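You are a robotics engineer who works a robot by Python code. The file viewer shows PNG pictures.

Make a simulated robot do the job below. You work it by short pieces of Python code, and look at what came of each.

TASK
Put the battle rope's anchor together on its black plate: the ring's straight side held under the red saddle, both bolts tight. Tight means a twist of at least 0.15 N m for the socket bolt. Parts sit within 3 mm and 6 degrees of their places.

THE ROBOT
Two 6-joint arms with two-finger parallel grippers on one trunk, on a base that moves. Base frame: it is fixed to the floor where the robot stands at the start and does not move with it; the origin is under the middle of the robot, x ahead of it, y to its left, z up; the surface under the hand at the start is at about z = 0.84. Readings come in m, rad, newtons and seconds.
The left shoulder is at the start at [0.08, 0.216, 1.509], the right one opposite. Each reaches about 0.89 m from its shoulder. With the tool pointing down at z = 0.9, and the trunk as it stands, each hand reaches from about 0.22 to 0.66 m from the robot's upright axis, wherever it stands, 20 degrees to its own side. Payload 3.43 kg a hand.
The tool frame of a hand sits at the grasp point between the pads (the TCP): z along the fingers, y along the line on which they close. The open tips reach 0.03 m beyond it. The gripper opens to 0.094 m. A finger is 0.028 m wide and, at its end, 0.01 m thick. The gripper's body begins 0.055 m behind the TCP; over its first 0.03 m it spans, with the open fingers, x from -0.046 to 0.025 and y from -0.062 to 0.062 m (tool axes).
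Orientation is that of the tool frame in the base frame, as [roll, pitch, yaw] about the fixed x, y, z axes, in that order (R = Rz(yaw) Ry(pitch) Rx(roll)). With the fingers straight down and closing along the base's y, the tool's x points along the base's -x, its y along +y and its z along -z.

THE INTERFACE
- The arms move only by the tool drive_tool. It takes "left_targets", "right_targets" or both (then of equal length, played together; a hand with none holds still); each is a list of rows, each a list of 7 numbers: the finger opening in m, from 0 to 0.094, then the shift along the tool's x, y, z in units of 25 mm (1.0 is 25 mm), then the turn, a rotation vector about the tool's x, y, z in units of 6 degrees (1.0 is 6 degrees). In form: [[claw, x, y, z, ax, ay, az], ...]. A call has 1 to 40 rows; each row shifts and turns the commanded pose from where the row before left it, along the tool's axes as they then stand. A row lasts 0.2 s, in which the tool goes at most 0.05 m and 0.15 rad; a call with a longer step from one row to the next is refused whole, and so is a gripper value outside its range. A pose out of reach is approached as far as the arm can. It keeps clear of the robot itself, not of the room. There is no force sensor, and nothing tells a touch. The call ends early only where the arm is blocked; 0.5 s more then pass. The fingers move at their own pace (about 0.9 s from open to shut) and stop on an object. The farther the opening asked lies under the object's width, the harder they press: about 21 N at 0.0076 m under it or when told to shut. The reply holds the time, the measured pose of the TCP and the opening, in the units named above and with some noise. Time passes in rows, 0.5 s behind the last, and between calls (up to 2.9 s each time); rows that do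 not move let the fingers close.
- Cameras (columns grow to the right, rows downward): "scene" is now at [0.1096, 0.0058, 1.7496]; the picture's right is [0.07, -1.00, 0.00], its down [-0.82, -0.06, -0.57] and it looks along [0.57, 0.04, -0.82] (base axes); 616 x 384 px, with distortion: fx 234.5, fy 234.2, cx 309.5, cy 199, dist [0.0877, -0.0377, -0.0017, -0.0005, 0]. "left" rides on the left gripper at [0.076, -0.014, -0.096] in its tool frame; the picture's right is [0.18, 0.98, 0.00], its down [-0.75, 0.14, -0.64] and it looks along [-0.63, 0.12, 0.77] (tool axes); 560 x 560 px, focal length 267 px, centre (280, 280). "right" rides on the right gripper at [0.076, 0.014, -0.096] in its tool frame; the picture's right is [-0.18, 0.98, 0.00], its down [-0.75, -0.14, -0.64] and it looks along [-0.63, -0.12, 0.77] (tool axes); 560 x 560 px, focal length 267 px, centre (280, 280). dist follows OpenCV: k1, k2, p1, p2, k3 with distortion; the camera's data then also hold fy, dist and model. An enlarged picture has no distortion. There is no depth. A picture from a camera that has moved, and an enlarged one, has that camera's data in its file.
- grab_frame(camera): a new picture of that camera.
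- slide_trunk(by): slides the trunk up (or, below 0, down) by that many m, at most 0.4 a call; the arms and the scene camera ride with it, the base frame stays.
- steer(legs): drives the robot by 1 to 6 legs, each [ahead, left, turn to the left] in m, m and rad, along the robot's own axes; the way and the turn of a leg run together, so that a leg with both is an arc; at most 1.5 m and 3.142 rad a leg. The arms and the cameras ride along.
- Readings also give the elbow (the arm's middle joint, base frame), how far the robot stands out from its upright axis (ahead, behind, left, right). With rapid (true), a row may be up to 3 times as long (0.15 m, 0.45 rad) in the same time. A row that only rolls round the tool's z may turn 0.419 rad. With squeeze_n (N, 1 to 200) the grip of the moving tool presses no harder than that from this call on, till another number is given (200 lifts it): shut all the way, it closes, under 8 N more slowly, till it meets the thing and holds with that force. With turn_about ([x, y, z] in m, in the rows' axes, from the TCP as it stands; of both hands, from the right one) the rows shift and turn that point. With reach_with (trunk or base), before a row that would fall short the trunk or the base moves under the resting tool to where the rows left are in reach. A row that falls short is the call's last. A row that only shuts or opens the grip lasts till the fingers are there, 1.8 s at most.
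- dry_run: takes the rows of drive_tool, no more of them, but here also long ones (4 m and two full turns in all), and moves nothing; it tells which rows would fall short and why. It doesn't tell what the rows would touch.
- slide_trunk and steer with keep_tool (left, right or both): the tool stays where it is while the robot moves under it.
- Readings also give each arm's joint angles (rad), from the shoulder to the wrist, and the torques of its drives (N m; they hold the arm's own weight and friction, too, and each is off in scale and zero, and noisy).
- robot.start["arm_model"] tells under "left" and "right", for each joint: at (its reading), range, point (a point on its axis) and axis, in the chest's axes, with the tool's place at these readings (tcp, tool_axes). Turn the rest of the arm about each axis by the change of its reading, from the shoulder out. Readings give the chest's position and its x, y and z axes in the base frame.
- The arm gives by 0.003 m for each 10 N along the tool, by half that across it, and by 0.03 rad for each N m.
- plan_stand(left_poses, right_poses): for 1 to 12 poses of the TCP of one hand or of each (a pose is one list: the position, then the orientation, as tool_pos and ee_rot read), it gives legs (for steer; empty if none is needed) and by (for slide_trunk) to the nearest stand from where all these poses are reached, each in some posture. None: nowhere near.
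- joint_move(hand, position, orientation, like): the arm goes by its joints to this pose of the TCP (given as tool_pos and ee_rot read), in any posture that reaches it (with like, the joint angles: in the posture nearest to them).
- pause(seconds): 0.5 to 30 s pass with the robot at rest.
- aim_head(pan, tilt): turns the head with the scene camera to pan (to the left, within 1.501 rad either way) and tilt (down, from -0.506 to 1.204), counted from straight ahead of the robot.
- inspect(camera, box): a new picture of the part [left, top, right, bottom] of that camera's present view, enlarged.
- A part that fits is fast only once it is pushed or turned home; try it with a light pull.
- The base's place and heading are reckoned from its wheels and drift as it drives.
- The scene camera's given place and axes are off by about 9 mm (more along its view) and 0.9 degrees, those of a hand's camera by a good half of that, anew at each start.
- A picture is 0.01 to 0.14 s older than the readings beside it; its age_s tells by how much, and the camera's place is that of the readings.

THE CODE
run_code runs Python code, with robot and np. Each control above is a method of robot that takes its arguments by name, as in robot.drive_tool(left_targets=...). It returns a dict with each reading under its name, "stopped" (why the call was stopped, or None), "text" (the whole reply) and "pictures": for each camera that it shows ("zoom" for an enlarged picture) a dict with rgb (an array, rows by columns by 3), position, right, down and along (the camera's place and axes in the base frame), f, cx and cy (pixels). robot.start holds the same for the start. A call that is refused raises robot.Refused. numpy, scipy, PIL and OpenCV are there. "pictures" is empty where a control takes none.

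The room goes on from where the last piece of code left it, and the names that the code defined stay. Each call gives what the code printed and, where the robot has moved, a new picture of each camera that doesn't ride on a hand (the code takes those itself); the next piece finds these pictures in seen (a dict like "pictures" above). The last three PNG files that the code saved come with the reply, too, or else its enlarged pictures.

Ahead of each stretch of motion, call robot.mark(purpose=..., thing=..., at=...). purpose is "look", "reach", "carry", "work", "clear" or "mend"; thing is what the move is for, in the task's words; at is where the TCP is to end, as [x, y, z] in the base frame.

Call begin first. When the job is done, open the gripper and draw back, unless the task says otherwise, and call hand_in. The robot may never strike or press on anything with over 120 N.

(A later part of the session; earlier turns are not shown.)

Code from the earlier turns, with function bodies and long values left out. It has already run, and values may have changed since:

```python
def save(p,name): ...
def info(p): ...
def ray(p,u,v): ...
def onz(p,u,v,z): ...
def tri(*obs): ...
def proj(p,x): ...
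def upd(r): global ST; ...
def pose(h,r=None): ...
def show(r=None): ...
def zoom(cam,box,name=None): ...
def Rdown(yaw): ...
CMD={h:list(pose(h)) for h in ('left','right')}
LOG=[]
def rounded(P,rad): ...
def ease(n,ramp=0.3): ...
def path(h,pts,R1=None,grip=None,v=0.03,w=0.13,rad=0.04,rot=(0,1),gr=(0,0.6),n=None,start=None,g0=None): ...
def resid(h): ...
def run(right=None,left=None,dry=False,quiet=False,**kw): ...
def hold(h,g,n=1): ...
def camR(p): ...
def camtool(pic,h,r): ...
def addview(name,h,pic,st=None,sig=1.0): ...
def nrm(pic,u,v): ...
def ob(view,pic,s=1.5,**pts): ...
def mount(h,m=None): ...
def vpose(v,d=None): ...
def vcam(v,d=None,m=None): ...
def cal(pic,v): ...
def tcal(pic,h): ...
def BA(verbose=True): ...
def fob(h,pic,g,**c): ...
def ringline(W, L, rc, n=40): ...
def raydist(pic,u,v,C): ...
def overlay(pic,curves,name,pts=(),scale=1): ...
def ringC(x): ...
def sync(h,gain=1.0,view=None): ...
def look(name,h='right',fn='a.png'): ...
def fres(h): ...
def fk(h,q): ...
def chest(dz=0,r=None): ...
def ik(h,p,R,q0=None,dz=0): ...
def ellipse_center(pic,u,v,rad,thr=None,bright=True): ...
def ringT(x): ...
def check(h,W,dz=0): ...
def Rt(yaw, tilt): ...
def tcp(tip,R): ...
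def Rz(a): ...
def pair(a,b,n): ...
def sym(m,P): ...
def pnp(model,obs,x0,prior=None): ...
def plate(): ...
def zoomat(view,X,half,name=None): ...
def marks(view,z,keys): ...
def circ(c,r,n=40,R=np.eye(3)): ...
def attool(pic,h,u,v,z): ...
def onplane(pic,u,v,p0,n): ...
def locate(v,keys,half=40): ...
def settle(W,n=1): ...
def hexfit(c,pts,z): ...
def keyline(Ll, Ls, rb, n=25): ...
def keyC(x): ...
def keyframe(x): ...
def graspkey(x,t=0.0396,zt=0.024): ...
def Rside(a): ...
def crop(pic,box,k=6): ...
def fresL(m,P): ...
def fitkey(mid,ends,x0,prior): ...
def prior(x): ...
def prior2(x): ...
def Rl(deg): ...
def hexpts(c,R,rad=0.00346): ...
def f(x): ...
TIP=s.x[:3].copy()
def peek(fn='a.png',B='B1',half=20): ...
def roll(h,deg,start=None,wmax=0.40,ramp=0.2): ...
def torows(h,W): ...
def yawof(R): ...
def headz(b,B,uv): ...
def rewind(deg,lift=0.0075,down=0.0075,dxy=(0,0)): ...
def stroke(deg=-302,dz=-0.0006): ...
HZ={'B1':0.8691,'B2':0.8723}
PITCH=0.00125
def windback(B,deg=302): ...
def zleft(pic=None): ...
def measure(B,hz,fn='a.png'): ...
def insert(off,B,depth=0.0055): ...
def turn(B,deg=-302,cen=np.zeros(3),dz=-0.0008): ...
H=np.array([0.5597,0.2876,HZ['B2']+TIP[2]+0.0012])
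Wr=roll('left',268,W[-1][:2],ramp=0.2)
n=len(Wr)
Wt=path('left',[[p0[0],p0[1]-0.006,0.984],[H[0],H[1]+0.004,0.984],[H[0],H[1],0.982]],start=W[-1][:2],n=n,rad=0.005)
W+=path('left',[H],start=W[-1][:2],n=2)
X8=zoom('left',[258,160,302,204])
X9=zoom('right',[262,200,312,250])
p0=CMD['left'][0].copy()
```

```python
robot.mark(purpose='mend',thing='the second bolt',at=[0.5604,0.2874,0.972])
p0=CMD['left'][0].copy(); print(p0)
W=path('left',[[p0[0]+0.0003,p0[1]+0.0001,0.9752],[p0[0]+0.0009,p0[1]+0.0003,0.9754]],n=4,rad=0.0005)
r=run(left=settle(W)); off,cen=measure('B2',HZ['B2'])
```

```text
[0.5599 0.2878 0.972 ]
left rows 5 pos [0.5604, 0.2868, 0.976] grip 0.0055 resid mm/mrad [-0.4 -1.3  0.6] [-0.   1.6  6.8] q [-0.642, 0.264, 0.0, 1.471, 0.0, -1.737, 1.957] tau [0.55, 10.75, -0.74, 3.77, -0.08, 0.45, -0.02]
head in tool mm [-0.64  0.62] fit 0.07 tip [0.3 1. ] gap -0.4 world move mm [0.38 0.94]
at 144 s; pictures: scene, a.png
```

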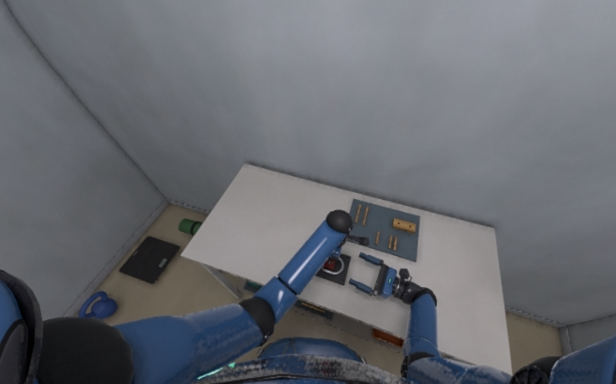

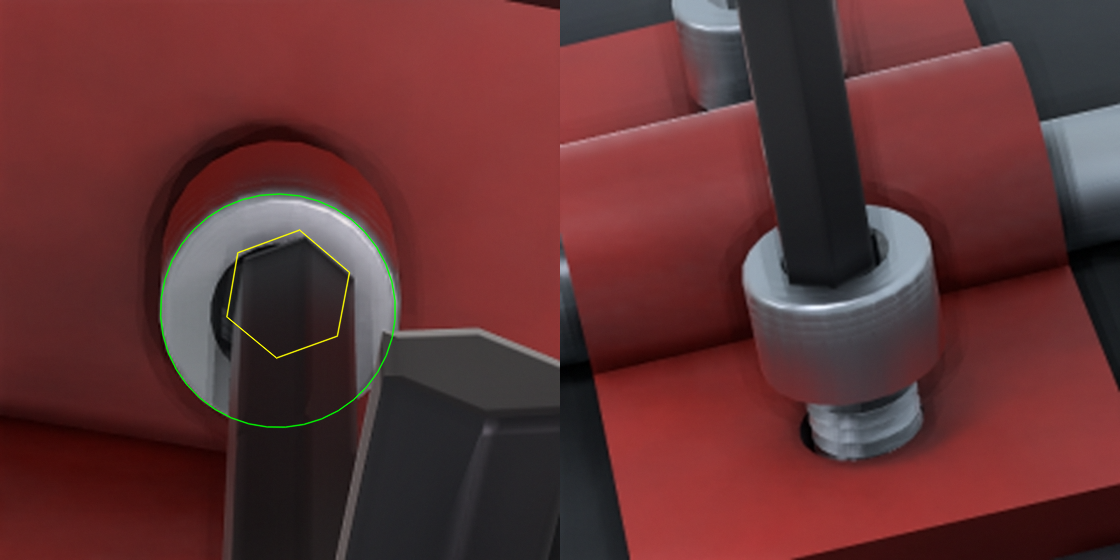

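```python
p0=CMD['left'][0].copy(); print(p0)
W=path('left',[[p0[0]-0.0002,p0[1]+0.0006,0.9785]],n=2); W+=path('left',[[p0[0]-0.0002,p0[1]+0.0006,0.9772]],start=W[-1][:2],n=2)
r=run(left=settle(W,2)); off,cen=measure('B2',HZ['B2']); X1,X2=peek('b.png','B2')
```

```text
[0.5608 0.2881 0.9754]
left rows 6 pos [0.561, 0.2885, 0.977] grip 0.0055 resid mm/mrad [ 0.4 -0.2 -0.2] [ 1.  -0.6  5.8] q [-0.641, 0.262, 0.0, 1.475, 0.0, -1.737, 1.953] tau [0.57, 12.05, -0.55, 5.11, -0.09, 0.07, 0.0]
head in tool mm [0.25 0.73] fit 0.07 tip [0.5 0. ] gap 0.1 world move mm [-0.73  0.25]
at 146 s; pictures: scene, a.png, b.png
```

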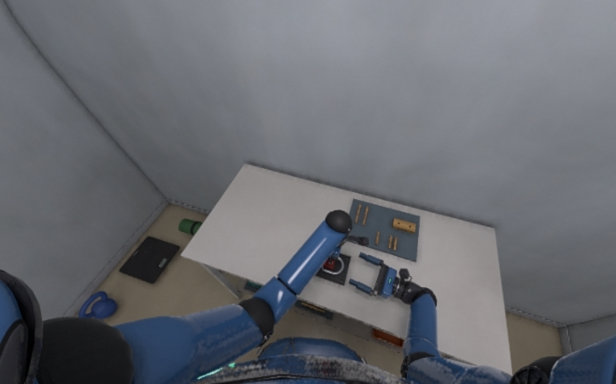

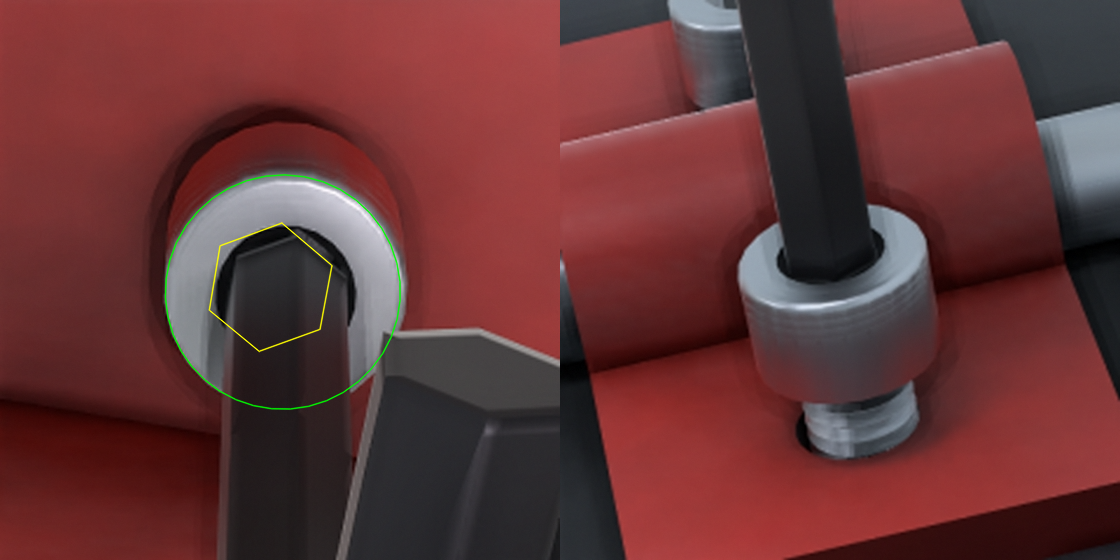

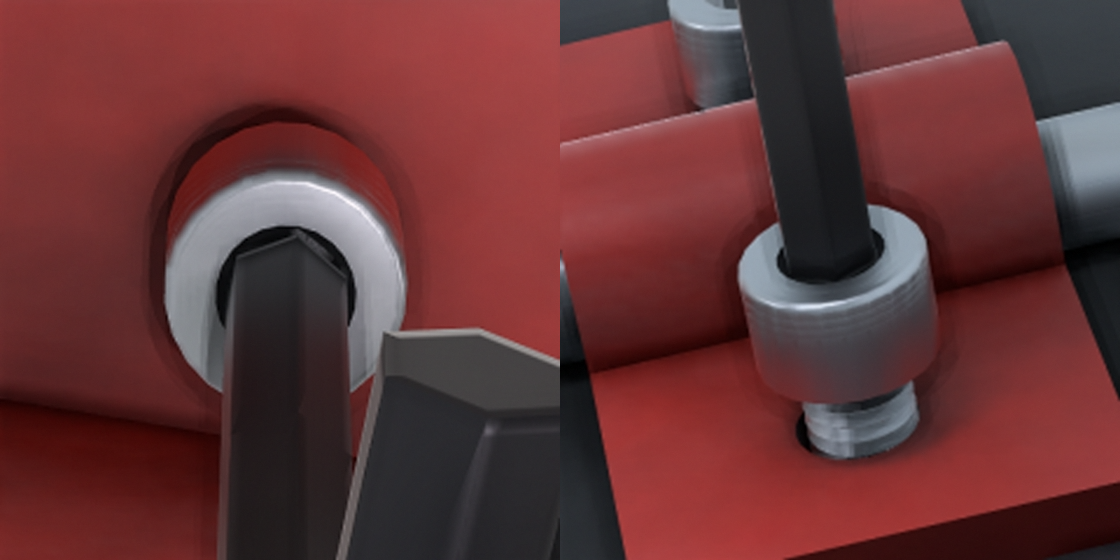

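```python
robot.mark(purpose='work',thing='the second bolt',at=[0.5604,0.2874,0.972])
p0=CMD['left'][0].copy()
r=run(left=path('left',[[p0[0],p0[1],HZ['B2']+TIP[2]-0.0055]],n=5)); print('depth',HZ['B2']+TIP[2]-zleft()); X1,X2=peek('a.png','B2')
```

```text
left rows 5 pos [0.5619, 0.2889, 0.9725] grip 0.0055 resid mm/mrad [1.3 0.2 0.8] [-0.   0.6  4.8] q [-0.641, 0.262, 0.0, 1.461, 0.0, -1.723, 1.955] tau [0.5, 11.27, -0.56, 4.11, -0.07, 0.21, -0.07]
depth 0.004333078781687982
at 147 s; pictures: scene, a.png
```

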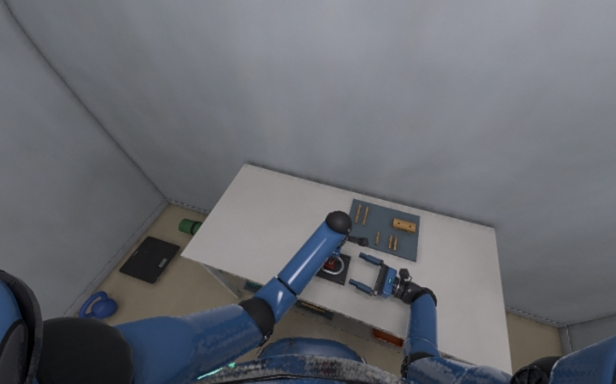

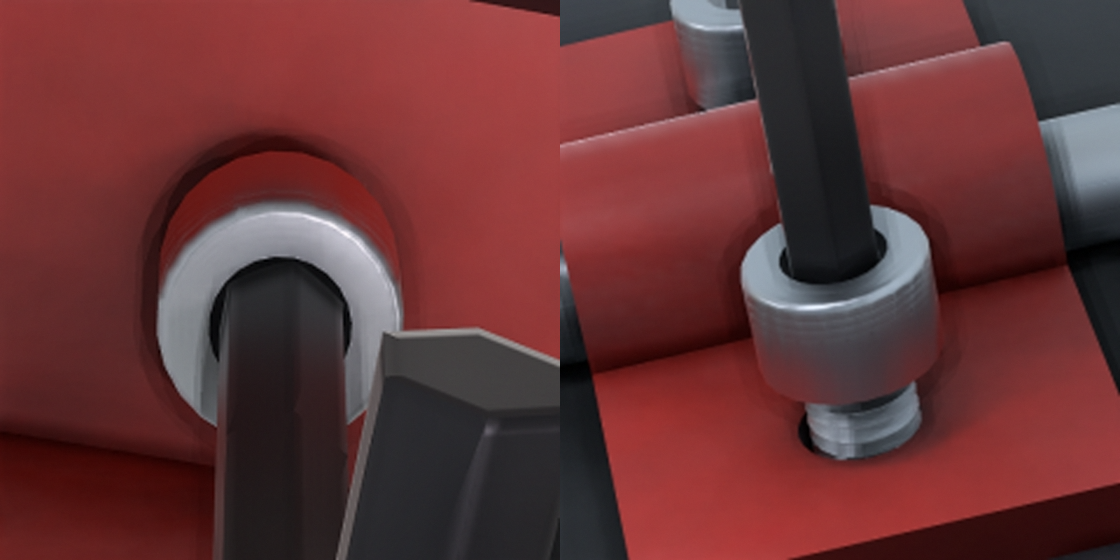

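```python
def windback(B,deg=302,gap=0.0008,dxy=(0,0)):
    p0=CMD['left'][0].copy(); zh=HZ[B]+TIP[2]
    W=path('left',[[p0[0],p0[1],zh+0.003]],n=3); W+=roll('left',deg,W[-1][:2],ramp=0.15)
    W+=path('left',[[p0[0]+dxy[0],p0[1]+dxy[1],zh+gap]],start=W[-1][:2],n=2)
    return run(left=settle(W,1))
def tipfrom(uv,pic):
    X=onz(tcal(pic,'left'),uv[0],uv[1],TIP[2]); return X[:2]-[0.00352,0]
r=turn('B2',-280,cen=np.array([-0.0006,-0.0002,0]),dz=-0.0008); X1,X2=peek('b.png','B2')
windback('B2'); off,cen=measure('B2',HZ['B2']); X1,X2=peek('c.png','B2')
```

```text
left rows 16 pos [0.5603, 0.288, 0.9705] grip 0.0055 resid mm/mrad [ 0.3 -0.5 -0.4] [-1.8 -6.8  1.5] q [-0.641, 0.255, 0.0, 1.468, 0.0, -1.714, -2.937] tau [1.17, 9.96, -0.16, 3.85, -0.06, -0.15, -0.04]
depth after 4.8
left rows 21 pos [0.5608, 0.2872, 0.9758] grip 0.0055 resid mm/mrad [ 0.8 -1.3 -1.2] [-2.6 -1.7  1.8] q [-0.641, 0.258, 0.0, 1.477, 0.003, -1.731, 2.334] tau [0.1, 12.85, -0.29, 4.89, -0.03, 0.19, 0.0]
head in tool mm [-0.33  0.15] fit 0.05 tip [0.3 0.7] gap -0.3 world move mm [0.27 0.79]
at 155 s; pictures: scene, b.png, a.png, c.png
```

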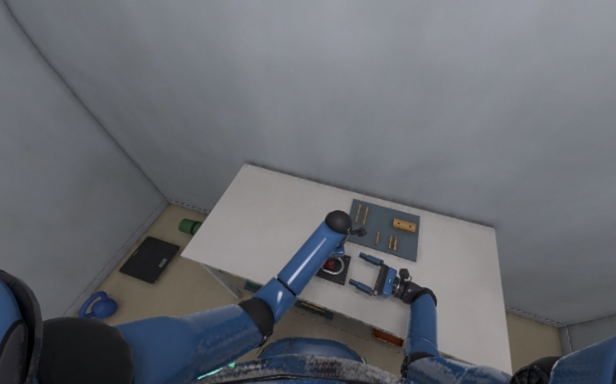

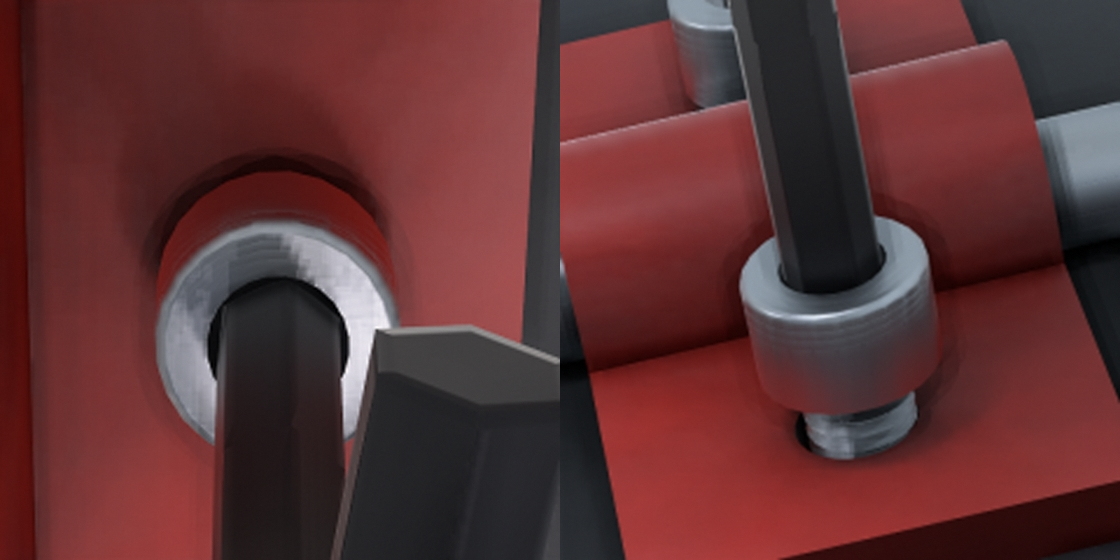

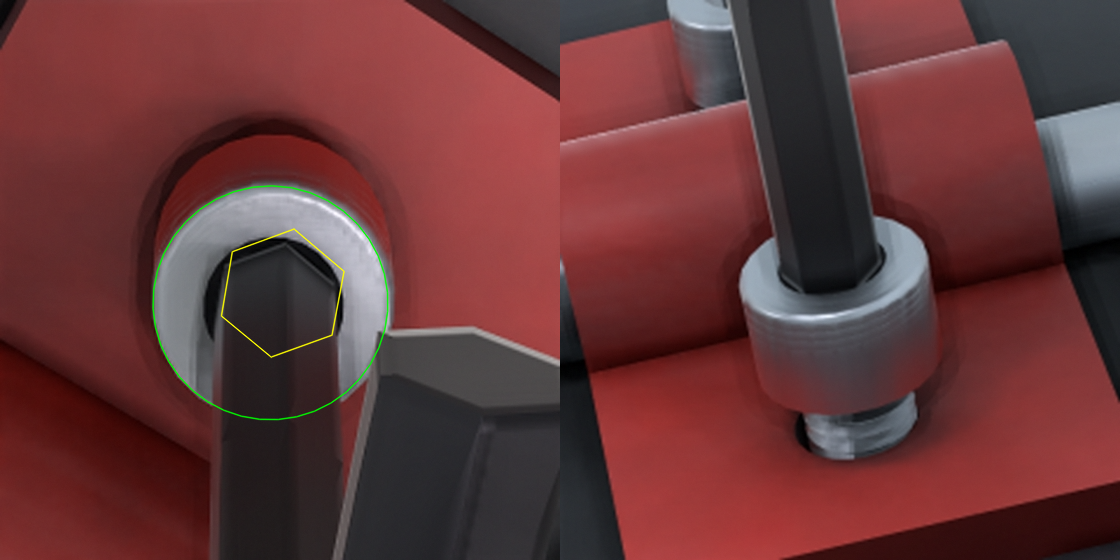

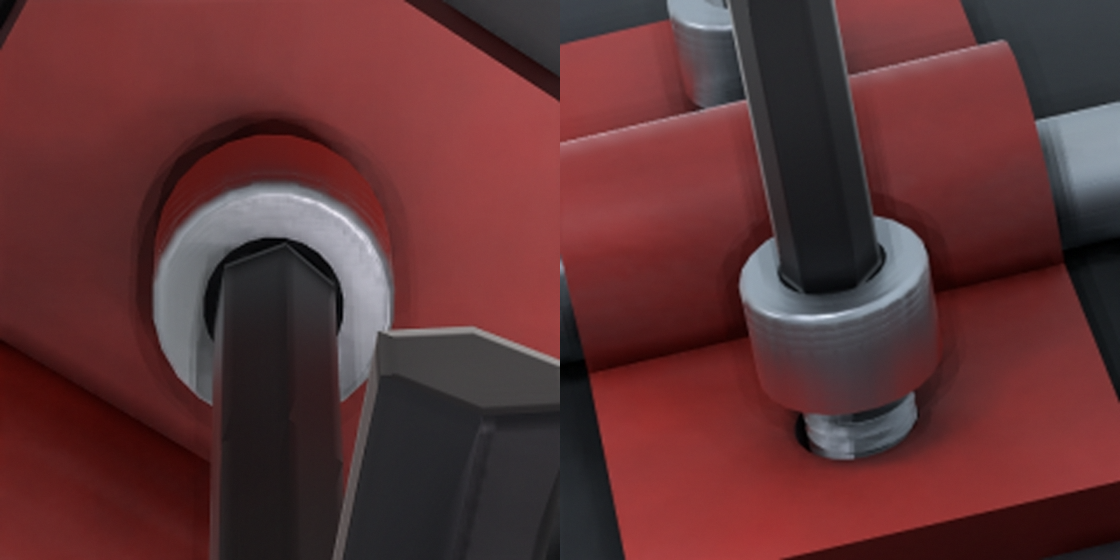

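```python
def cycle(B,dxy=(0,0),cen=(0,0),deg=-302,back=302):
    p0=CMD['left'][0].copy()
    r=run(left=path('left',[[p0[0]+dxy[0],p0[1]+dxy[1],HZ[B]+TIP[2]-0.0052]],n=4)); d=HZ[B]+TIP[2]-zleft(); print('depth',round(d*1000,1))
    if d<0.003:
        print('NOT IN'); peek('a.png',B); return False
    turn(B,deg,cen=np.r_[cen,0],dz=-0.0008)
    windback(B,back); measure(B,HZ[B],'b.png'); peek('a.png',B); import os; os.remove('b.png'); print('HZ',HZ[B]); return True
cycle('B2')
```

```text
left rows 4 pos [0.5602, 0.2887, 0.9713] grip 0.0055 resid mm/mrad [0.2 0.2 0.3] [-7.1 -1.1  0.8] q [-0.637, 0.257, 0.0, 1.463, 0.007, -1.717, 2.33] tau [1.26, 11.04, -0.93, 4.0, -0.3, 0.35, -0.08]
depth 4.8
left rows 17 pos [0.5605, 0.289, 0.9696] grip 0.0055 resid mm/mrad [ 0.5  0.5 -0.6] [-4.9 -1.2 -3.5] q [-0.639, 0.258, 0.0, 1.459, 0.005, -1.714, -2.944] tau [1.45, 10.65, -0.19, 4.69, -0.24, 0.06, -0.05]
depth after 5.0
left rows 21 pos [0.5601, 0.2885, 0.9742] grip 0.0055 resid mm/mrad [ 0.1 -0.  -1.8] [0.9 3.2 4.8] q [-0.641, 0.26, 0.0, 1.471, 0.0, -1.731, 2.337] tau [1.27, 12.07, -0.36, 5.17, 0.07, 0.15, -0.04]
head in tool mm [0.58 0.44] fit 0.04 tip [1.1 0.8] gap -0.0 world move mm [0.13 0.61]
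HZ 0.8702930555555555
at 164 s; pictures: scene, a.png
```

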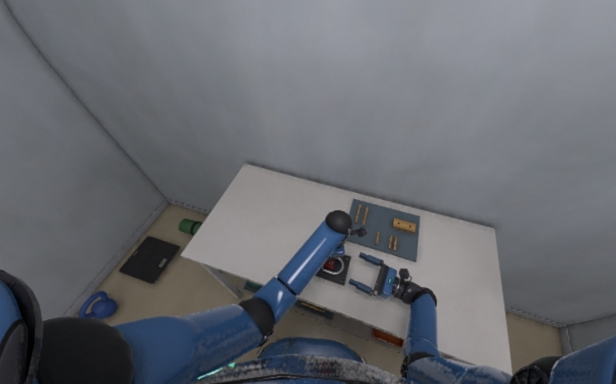

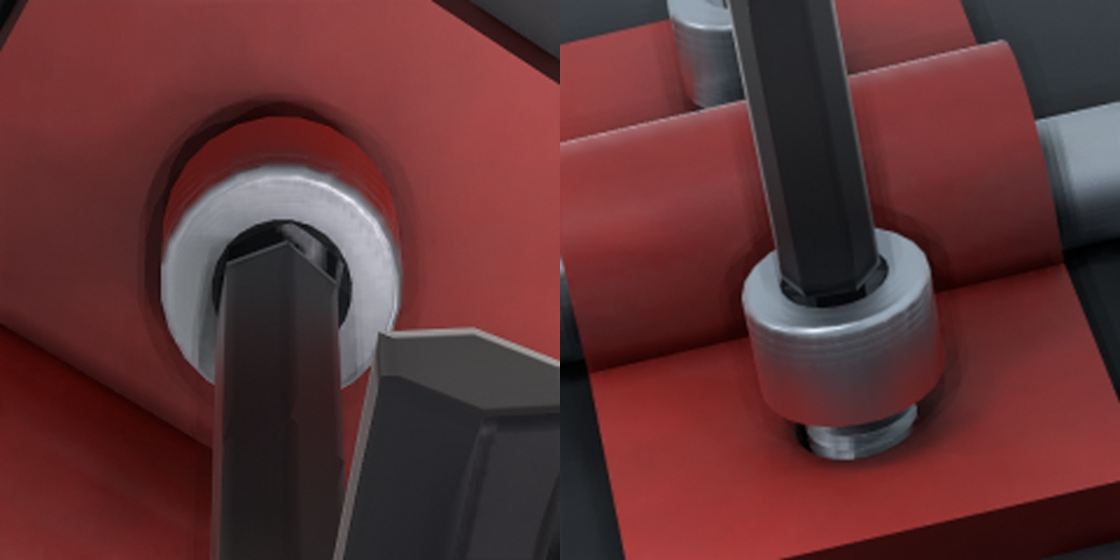

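```python
def nudge(B,dx,dy,dz=0):
    p0=CMD['left'][0].copy(); r=run(left=settle([(p0+[dx,dy,dz],CMD['left'][1],0.0)],1)); measure(B,HZ[B],'b.png'); peek('a.png',B); import os; os.remove('b.png')
nudge('B2',0.0002,-0.0006)
```

```text
left rows 2 pos [0.56, 0.2885, 0.9742] grip 0.0055 resid mm/mrad [-0.2  0.6 -1.8] [-0.2  0.5  2.8] q [-0.641, 0.26, 0.0, 1.471, 0.0, -1.731, 2.335] tau [0.47, 12.05, -1.19, 4.96, 0.01, 0.01, -0.07]
head in tool mm [0.49 0.37] fit 0.04 tip [1.  0.8] gap -0.1 world move mm [0.2  0.64]
at 164 s; pictures: scene, a.png
```

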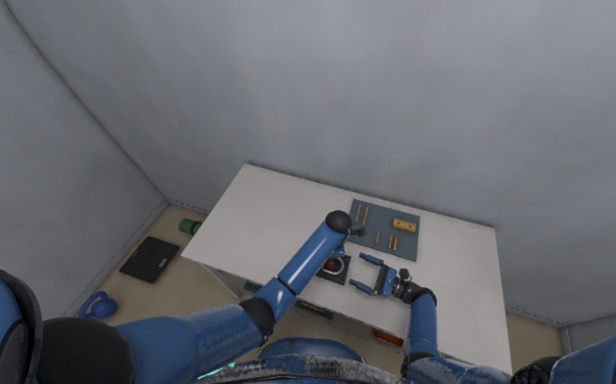

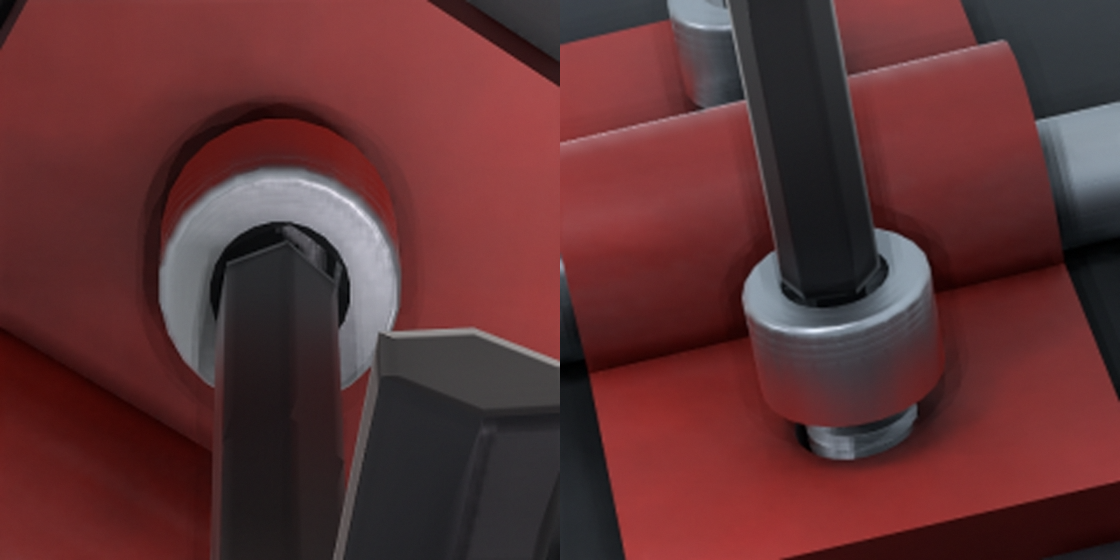

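```python
nudge('B2',0.0002,-0.0006)
```

```text
left rows 2 pos [0.5616, 0.2871, 0.9752] grip 0.0055 resid mm/mrad [ 1.2 -0.2 -0.8] [0.9 3.2 2.8] q [-0.642, 0.262, 0.0, 1.466, 0.0, -1.731, 2.337] tau [0.18, 13.3, -1.03, 4.64, 0.01, 0.12, 0.04]
head in tool mm [-0.48  0.35] fit 0.04 tip [0.2 0.8] gap -0.1 world move mm [0.15 0.8 ]
at 165 s; pictures: scene, a.png
```

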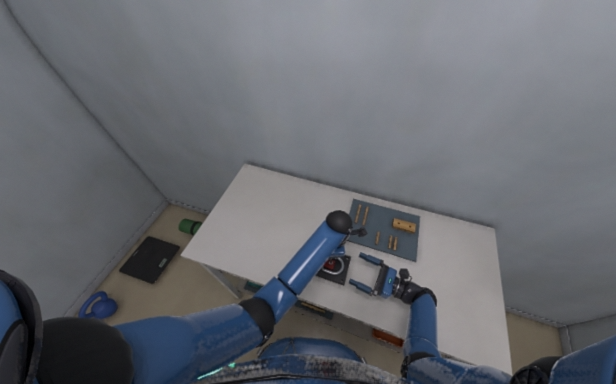

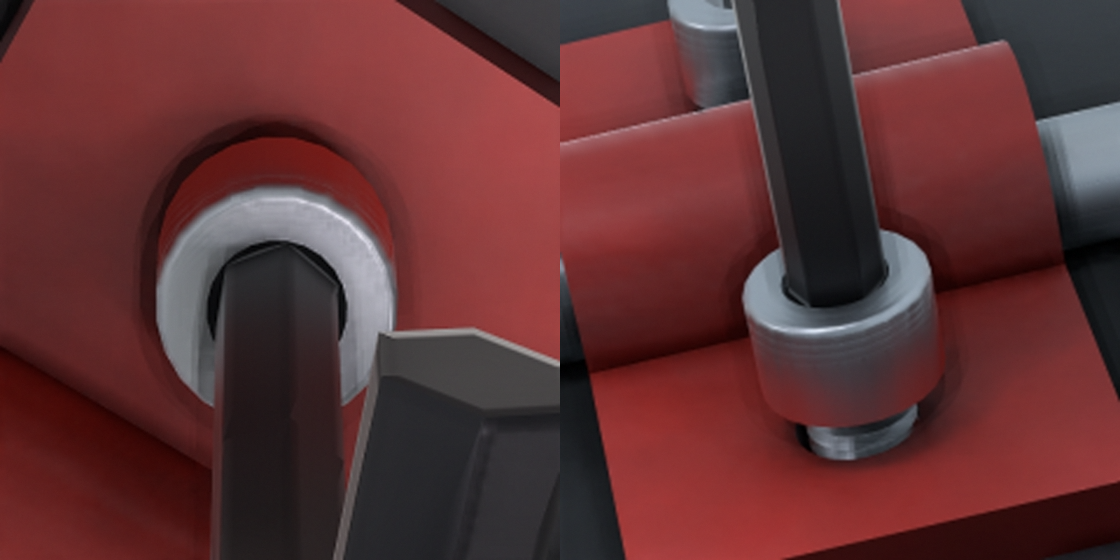

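```python
cycle('B2',cen=(-0.0002,0.0004))
```

```text
left rows 4 pos [0.5605, 0.2864, 0.9702] grip 0.0055 resid mm/mrad [ 0.1 -0.9  0.2] [0.9 3.2 2.8] q [-0.642, 0.264, 0.0, 1.452, 0.0, -1.717, 2.337] tau [1.0, 11.4, -1.03, 3.38, -0.15, 0.6, -0.03]
depth 4.5
left rows 17 pos [0.5606, 0.2864, 0.9688] grip 0.0055 resid mm/mrad [ 0.4 -1.3 -0.4] [-1.5  6.4 -1.5] q [-0.641, 0.264, 0.0, 1.447, 0.003, -1.714, -2.941] tau [0.08, 12.52, -0.72, 3.82, -0.09, 0.29, -0.14]
depth after 4.9
left rows 21 pos [0.5615, 0.2878, 0.9754] grip 0.0055 resid mm/mrad [1.3 0.1 0.5] [-2.6 -1.7  1.8] q [-0.639, 0.26, 0.0, 1.468, 0.003, -1.726, 2.332] tau [0.47, 12.88, -0.85, 4.98, -0.05, 0.21, -0.1]
head in tool mm [-0.56  0.9 ] fit 0.03 tip [0.8 0.3] gap 0.7 world move mm [-1.07  1.04]
HZ 0.8692513888888888
at 174 s; pictures: scene, a.png
```

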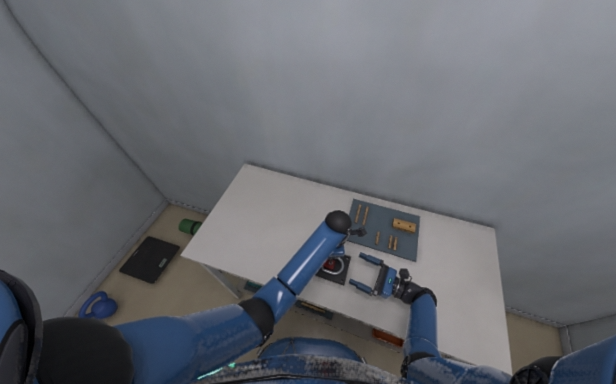

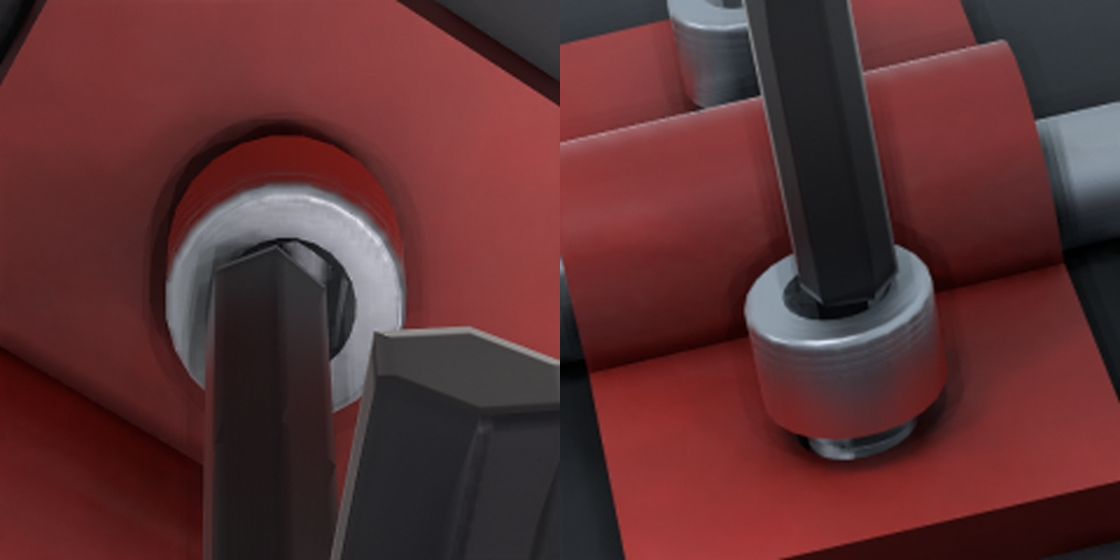

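```python
nudge('B2',-0.0011,-0.0001,-0.0003)
```

```text
left rows 2 pos [0.5604, 0.2863, 0.974] grip 0.0055 resid mm/mrad [ 1.3 -1.3 -0.6] [-3.5 -2.  -0.2] q [-0.641, 0.257, 0.0, 1.471, 0.003, -1.724, 2.332] tau [0.3, 11.54, -0.45, 4.83, 0.07, 0.18, 0.02]
head in tool mm [-0.69  0.34] fit 0.06 tip [0.1 0.5] gap 0.2 world move mm [-0.15  0.8 ]
at 174 s; pictures: scene, a.png
```

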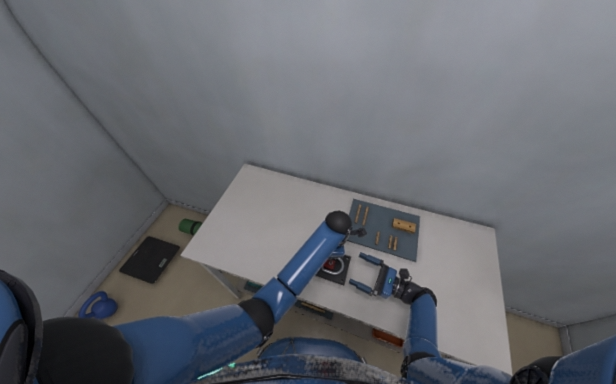

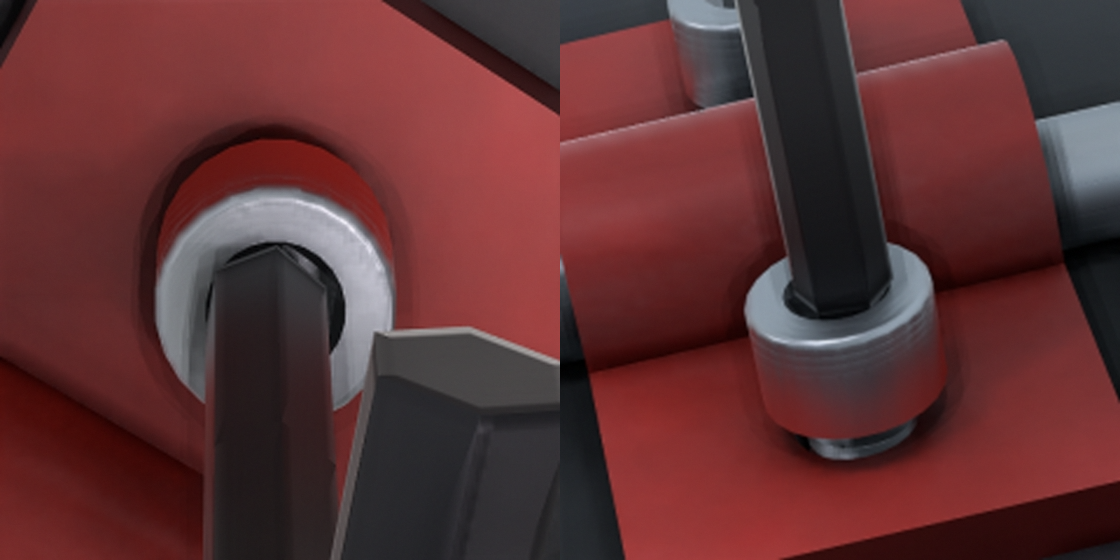

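```python
nudge('B2',-0.0004,0.0001,-0.0001)
```

```text
left rows 2 pos [0.5602, 0.2862, 0.9739] grip 0.0055 resid mm/mrad [ 1.5 -1.5 -0.6] [-3.5 -2.  -0.2] q [-0.641, 0.257, 0.0, 1.471, 0.003, -1.724, 2.332] tau [0.57, 12.41, -0.93, 4.99, 0.01, 0.12, -0.01]
head in tool mm [-0.79 -0.21] fit 0.07 tip [0.  0.3] gap 0.1 world move mm [0.18 0.93]
at 175 s; pictures: scene, a.png
```

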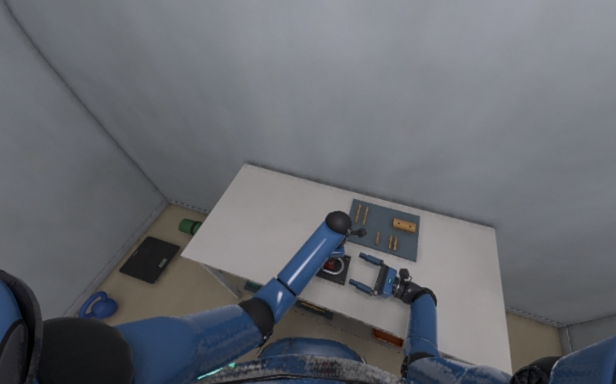

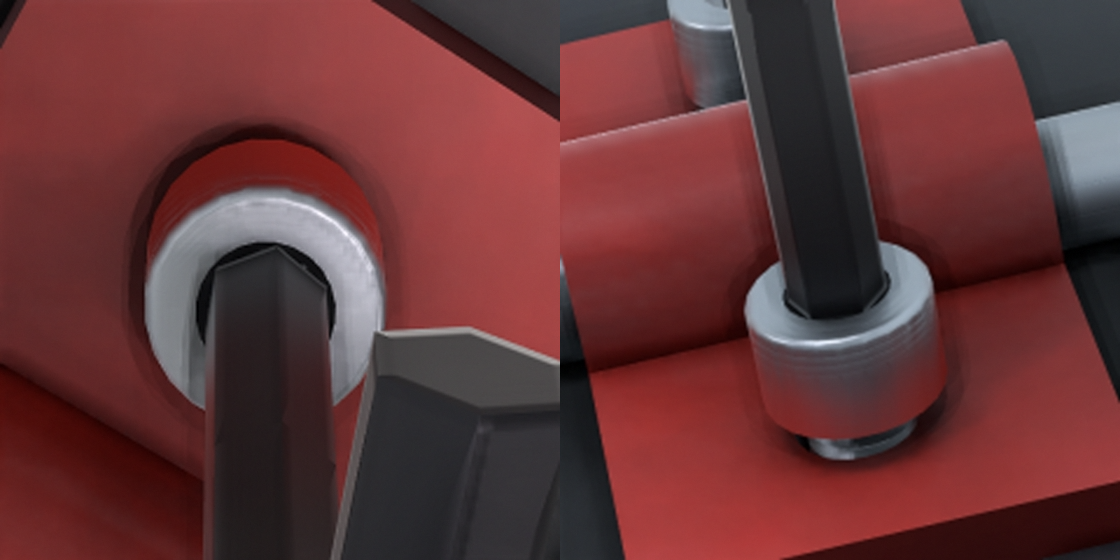

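```python
def windback(B,deg=302,gap=0.0008,dxy=(0,0)):
    p0=CMD['left'][0].copy(); zh=HZ[B]+TIP[2]
    W=path('left',[[p0[0],p0[1],zh+0.003]],n=3); W+=roll('left',deg,W[-1][:2],ramp=0.15)
    W+=path('left',[[p0[0]+dxy[0],p0[1]+dxy[1],zh+gap]],start=W[-1][:2],n=2)
    return run(left=settle(W,2))
def nudge(B,dx,dy,dz=0):
    p0=CMD['left'][0].copy(); r=run(left=settle([(p0+[dx,dy,dz],CMD['left'][1],0.0)],2)); measure(B,HZ[B],'b.png'); peek('a.png',B); import os; os.remove('b.png')
cycle('B2',cen=(0.0005,0.0004))
```

```text
left rows 4 pos [0.5583, 0.2869, 0.9691] grip 0.0055 resid mm/mrad [-0.4 -0.8  0.2] [-2.6 -1.7 -0.2] q [-0.642, 0.258, 0.0, 1.454, 0.002, -1.71, 2.334] tau [0.3, 9.99, -0.89, 2.9, 0.18, 0.35, 0.07]
depth 5.0
left rows 17 pos [0.5604, 0.2886, 0.9678] grip 0.0055 resid mm/mrad [ 1.2  0.5 -0.3] [-5.  -2.2  4.5] q [-0.641, 0.255, 0.0, 1.457, 0.003, -1.705, -2.936] tau [1.39, 10.24, -1.15, 3.87, -0.08, -0.14, -0.07]
depth after 4.8
left rows 22 pos [0.5603, 0.2888, 0.9733] grip 0.0055 resid mm/mrad [ 1.1  0.7 -0.6] [-1.7  4.3  0.8] q [-0.642, 0.258, 0.0, 1.468, 0.002, -1.728, 2.335] tau [-0.04, 11.65, -0.6, 5.05, 0.02, 0.27, 0.02]
head in tool mm [ 0.35 -0.88] fit 0.05 tip [ 1.2 -0.4] gap 0.3 world move mm [0.13 0.97]
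HZ 0.868209722222222
at 184 s; pictures: scene, a.png
```

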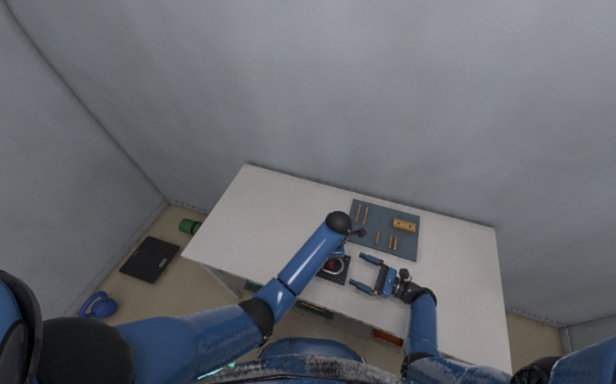

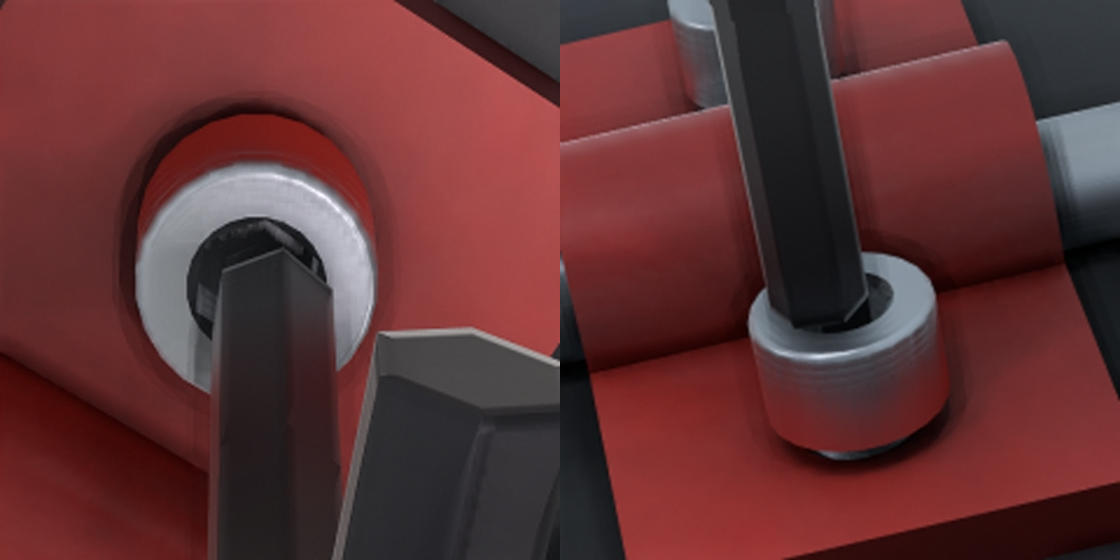

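```python
nudge('B2',0.0012,-0.0008,0.0002)
```

```text
left rows 3 pos [0.5606, 0.2874, 0.9724] grip 0.0055 resid mm/mrad [ 0.2  0.1 -1.7] [-1.7  4.3  0.8] q [-0.642, 0.262, 0.0, 1.461, 0.003, -1.724, 2.334] tau [0.65, 12.28, -0.93, 5.71, -0.06, 0.13, -0.05]
head in tool mm [-0.86  0.12] fit 0.04 tip [-0.2  0.7] gap -0.2 world move mm [0.29 0.83]
at 185 s; pictures: scene, a.png
```

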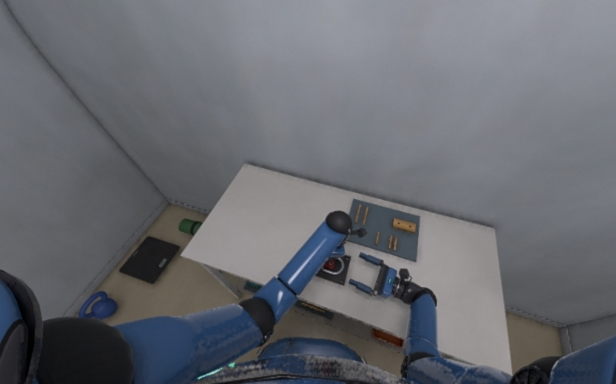

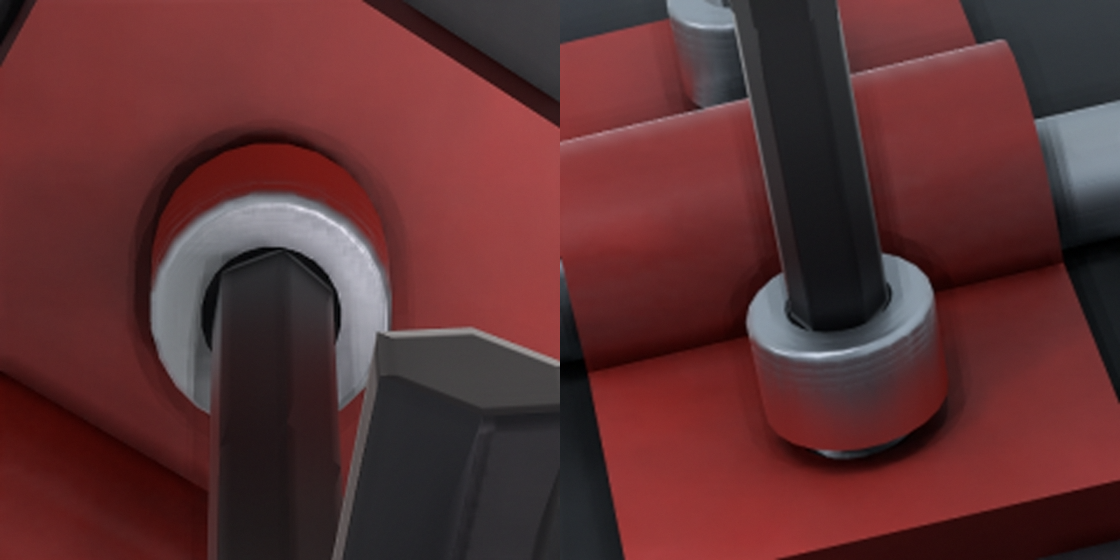

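```python
cycle('B2',cen=(-0.0004,0.0005))
```

```text
left rows 4 pos [0.5611, 0.2873, 0.9685] grip 0.0055 resid mm/mrad [ 0.7 -0.   0.6] [-1.7  4.3  0.8] q [-0.641, 0.264, 0.0, 1.445, 0.003, -1.71, 2.334] tau [0.75, 12.5, -0.84, 4.38, -0.06, 0.37, 0.03]
depth 4.3
left rows 17 pos [0.5605, 0.2888, 0.9667] grip 0.0055 resid mm/mrad [ 0.5  1.  -0.4] [-3.9 -1.3  1.5] q [-0.639, 0.258, 0.0, 1.447, 0.003, -1.705, -2.937] tau [0.28, 11.08, -1.13, 3.48, -0.17, 0.19, -0.13]
depth after 5.2
left rows 22 pos [0.5619, 0.2884, 0.9728] grip 0.0055 resid mm/mrad [ 1.9  0.6 -0.1] [-1.   2.4  4.8] q [-0.641, 0.262, 0.0, 1.457, 0.002, -1.721, 2.337] tau [0.15, 12.47, -0.63, 4.89, -0.03, 0.08, -0.05]
head in tool mm [-0.52  0.91] fit 0.06 tip [0.4 0.5] gap 0.3 world move mm [-0.73  0.7 ]
HZ 0.8671680555555553
at 194 s; pictures: scene, a.png
```

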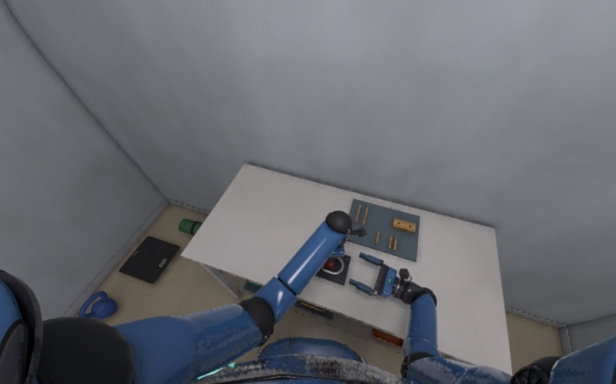

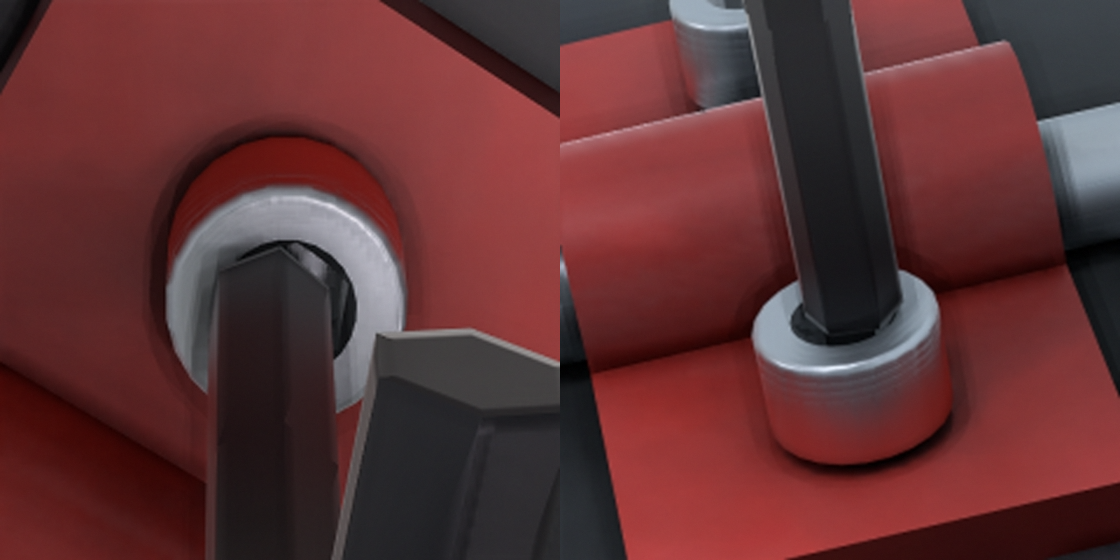

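```python
nudge('B2',-0.00085,-0.0003,-0.0002)
```

```text
left rows 3 pos [0.5603, 0.2869, 0.9709] grip 0.0055 resid mm/mrad [ 1.2 -0.6 -1.8] [-0.2  0.5  4.8] q [-0.642, 0.258, 0.0, 1.463, 0.002, -1.719, 2.339] tau [-0.22, 11.81, -0.86, 4.99, 0.03, 0.09, 0.08]
head in tool mm [-0.93 -0.35] fit 0.07 tip [-0.1 -0.6] gap 0.0 world move mm [-0.55  0.67]
at 195 s; pictures: scene, a.png
```

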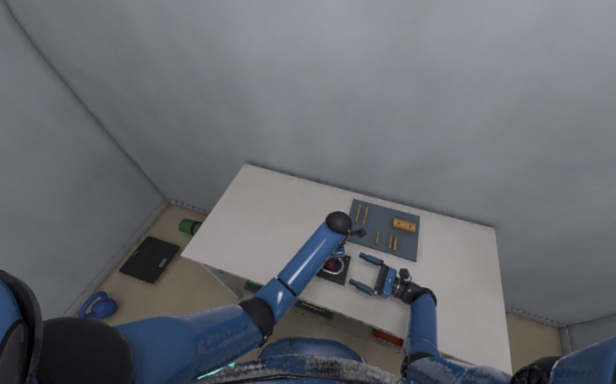

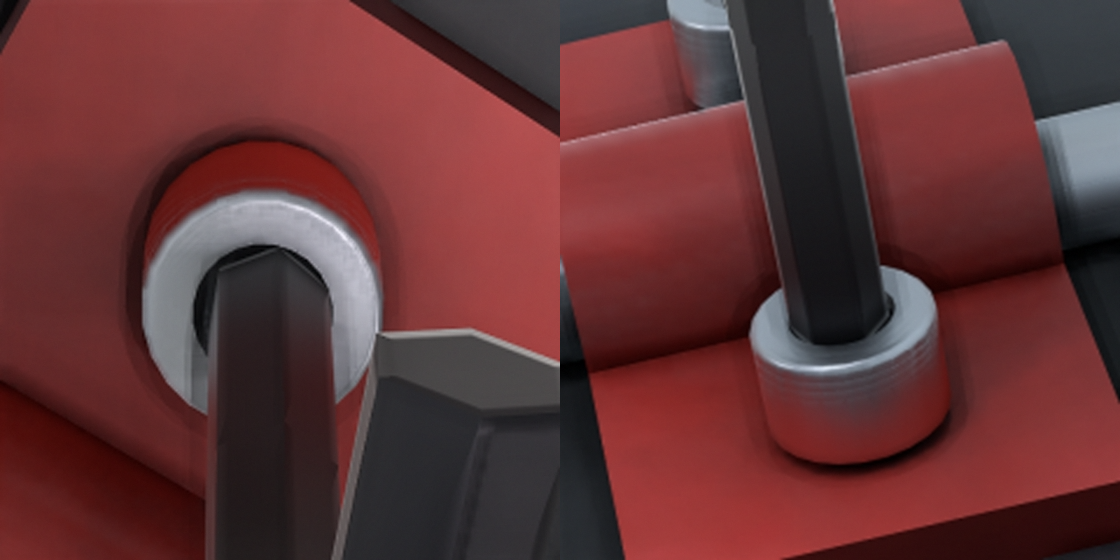

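```python
B='B2'; p0=CMD['left'][0].copy()
r=run(left=path('left',[[p0[0]+0.0003,p0[1]+0.0001,HZ[B]+TIP[2]-0.0055]],n=4)); d=HZ[B]+TIP[2]-zleft(); print('depth',round(d*1000,1))
def shortend():
    a=zoom('left',[265,165,325,225]); return a
if d>0.003:
    p0=CMD['left'][0].copy(); W=[(p0+[0.0002,0.0003,-0.0008],CMD['left'][1],0.0)]; W+=roll('left',-230,W[-1][:2]); r=run(left=settle(W)); HZ[B]-=PITCH*228/360
    print(yawof(CMD['left'][1]),HZ[B])
X1,X2=peek('a.png',B); SE0=shortend(); save(SE0,'b.png')
t7=[l[0]['left_joint torques'][6] for l in LOG[-45:]]; print(np.mean(t7),np.std(t7))
```

```text
left rows 4 pos [0.56, 0.2882, 0.9672] grip 0.0055 resid mm/mrad [0.6 0.6 0.6] [-1.9  2.   4.8] q [-0.641, 0.26, 0.0, 1.445, 0.005, -1.703, 2.335] tau [1.33, 9.84, -0.42, 3.45, -0.05, 0.25, -0.06]
depth 4.9
left rows 14 pos [0.5606, 0.2878, 0.9661] grip 0.0055 resid mm/mrad [ 1.  -0.1  0.3] [-0.1  4.1  5.9] q [-0.642, 0.264, 0.0, 1.436, 0.002, -1.703, -1.676] tau [0.16, 9.77, -0.59, 3.34, -0.06, 0.45, -0.08]
62.00000000000043 0.8663763888888887
-0.027333333333333338 0.058210346541181526
at 199 s; pictures: scene, a.png, b.png
```

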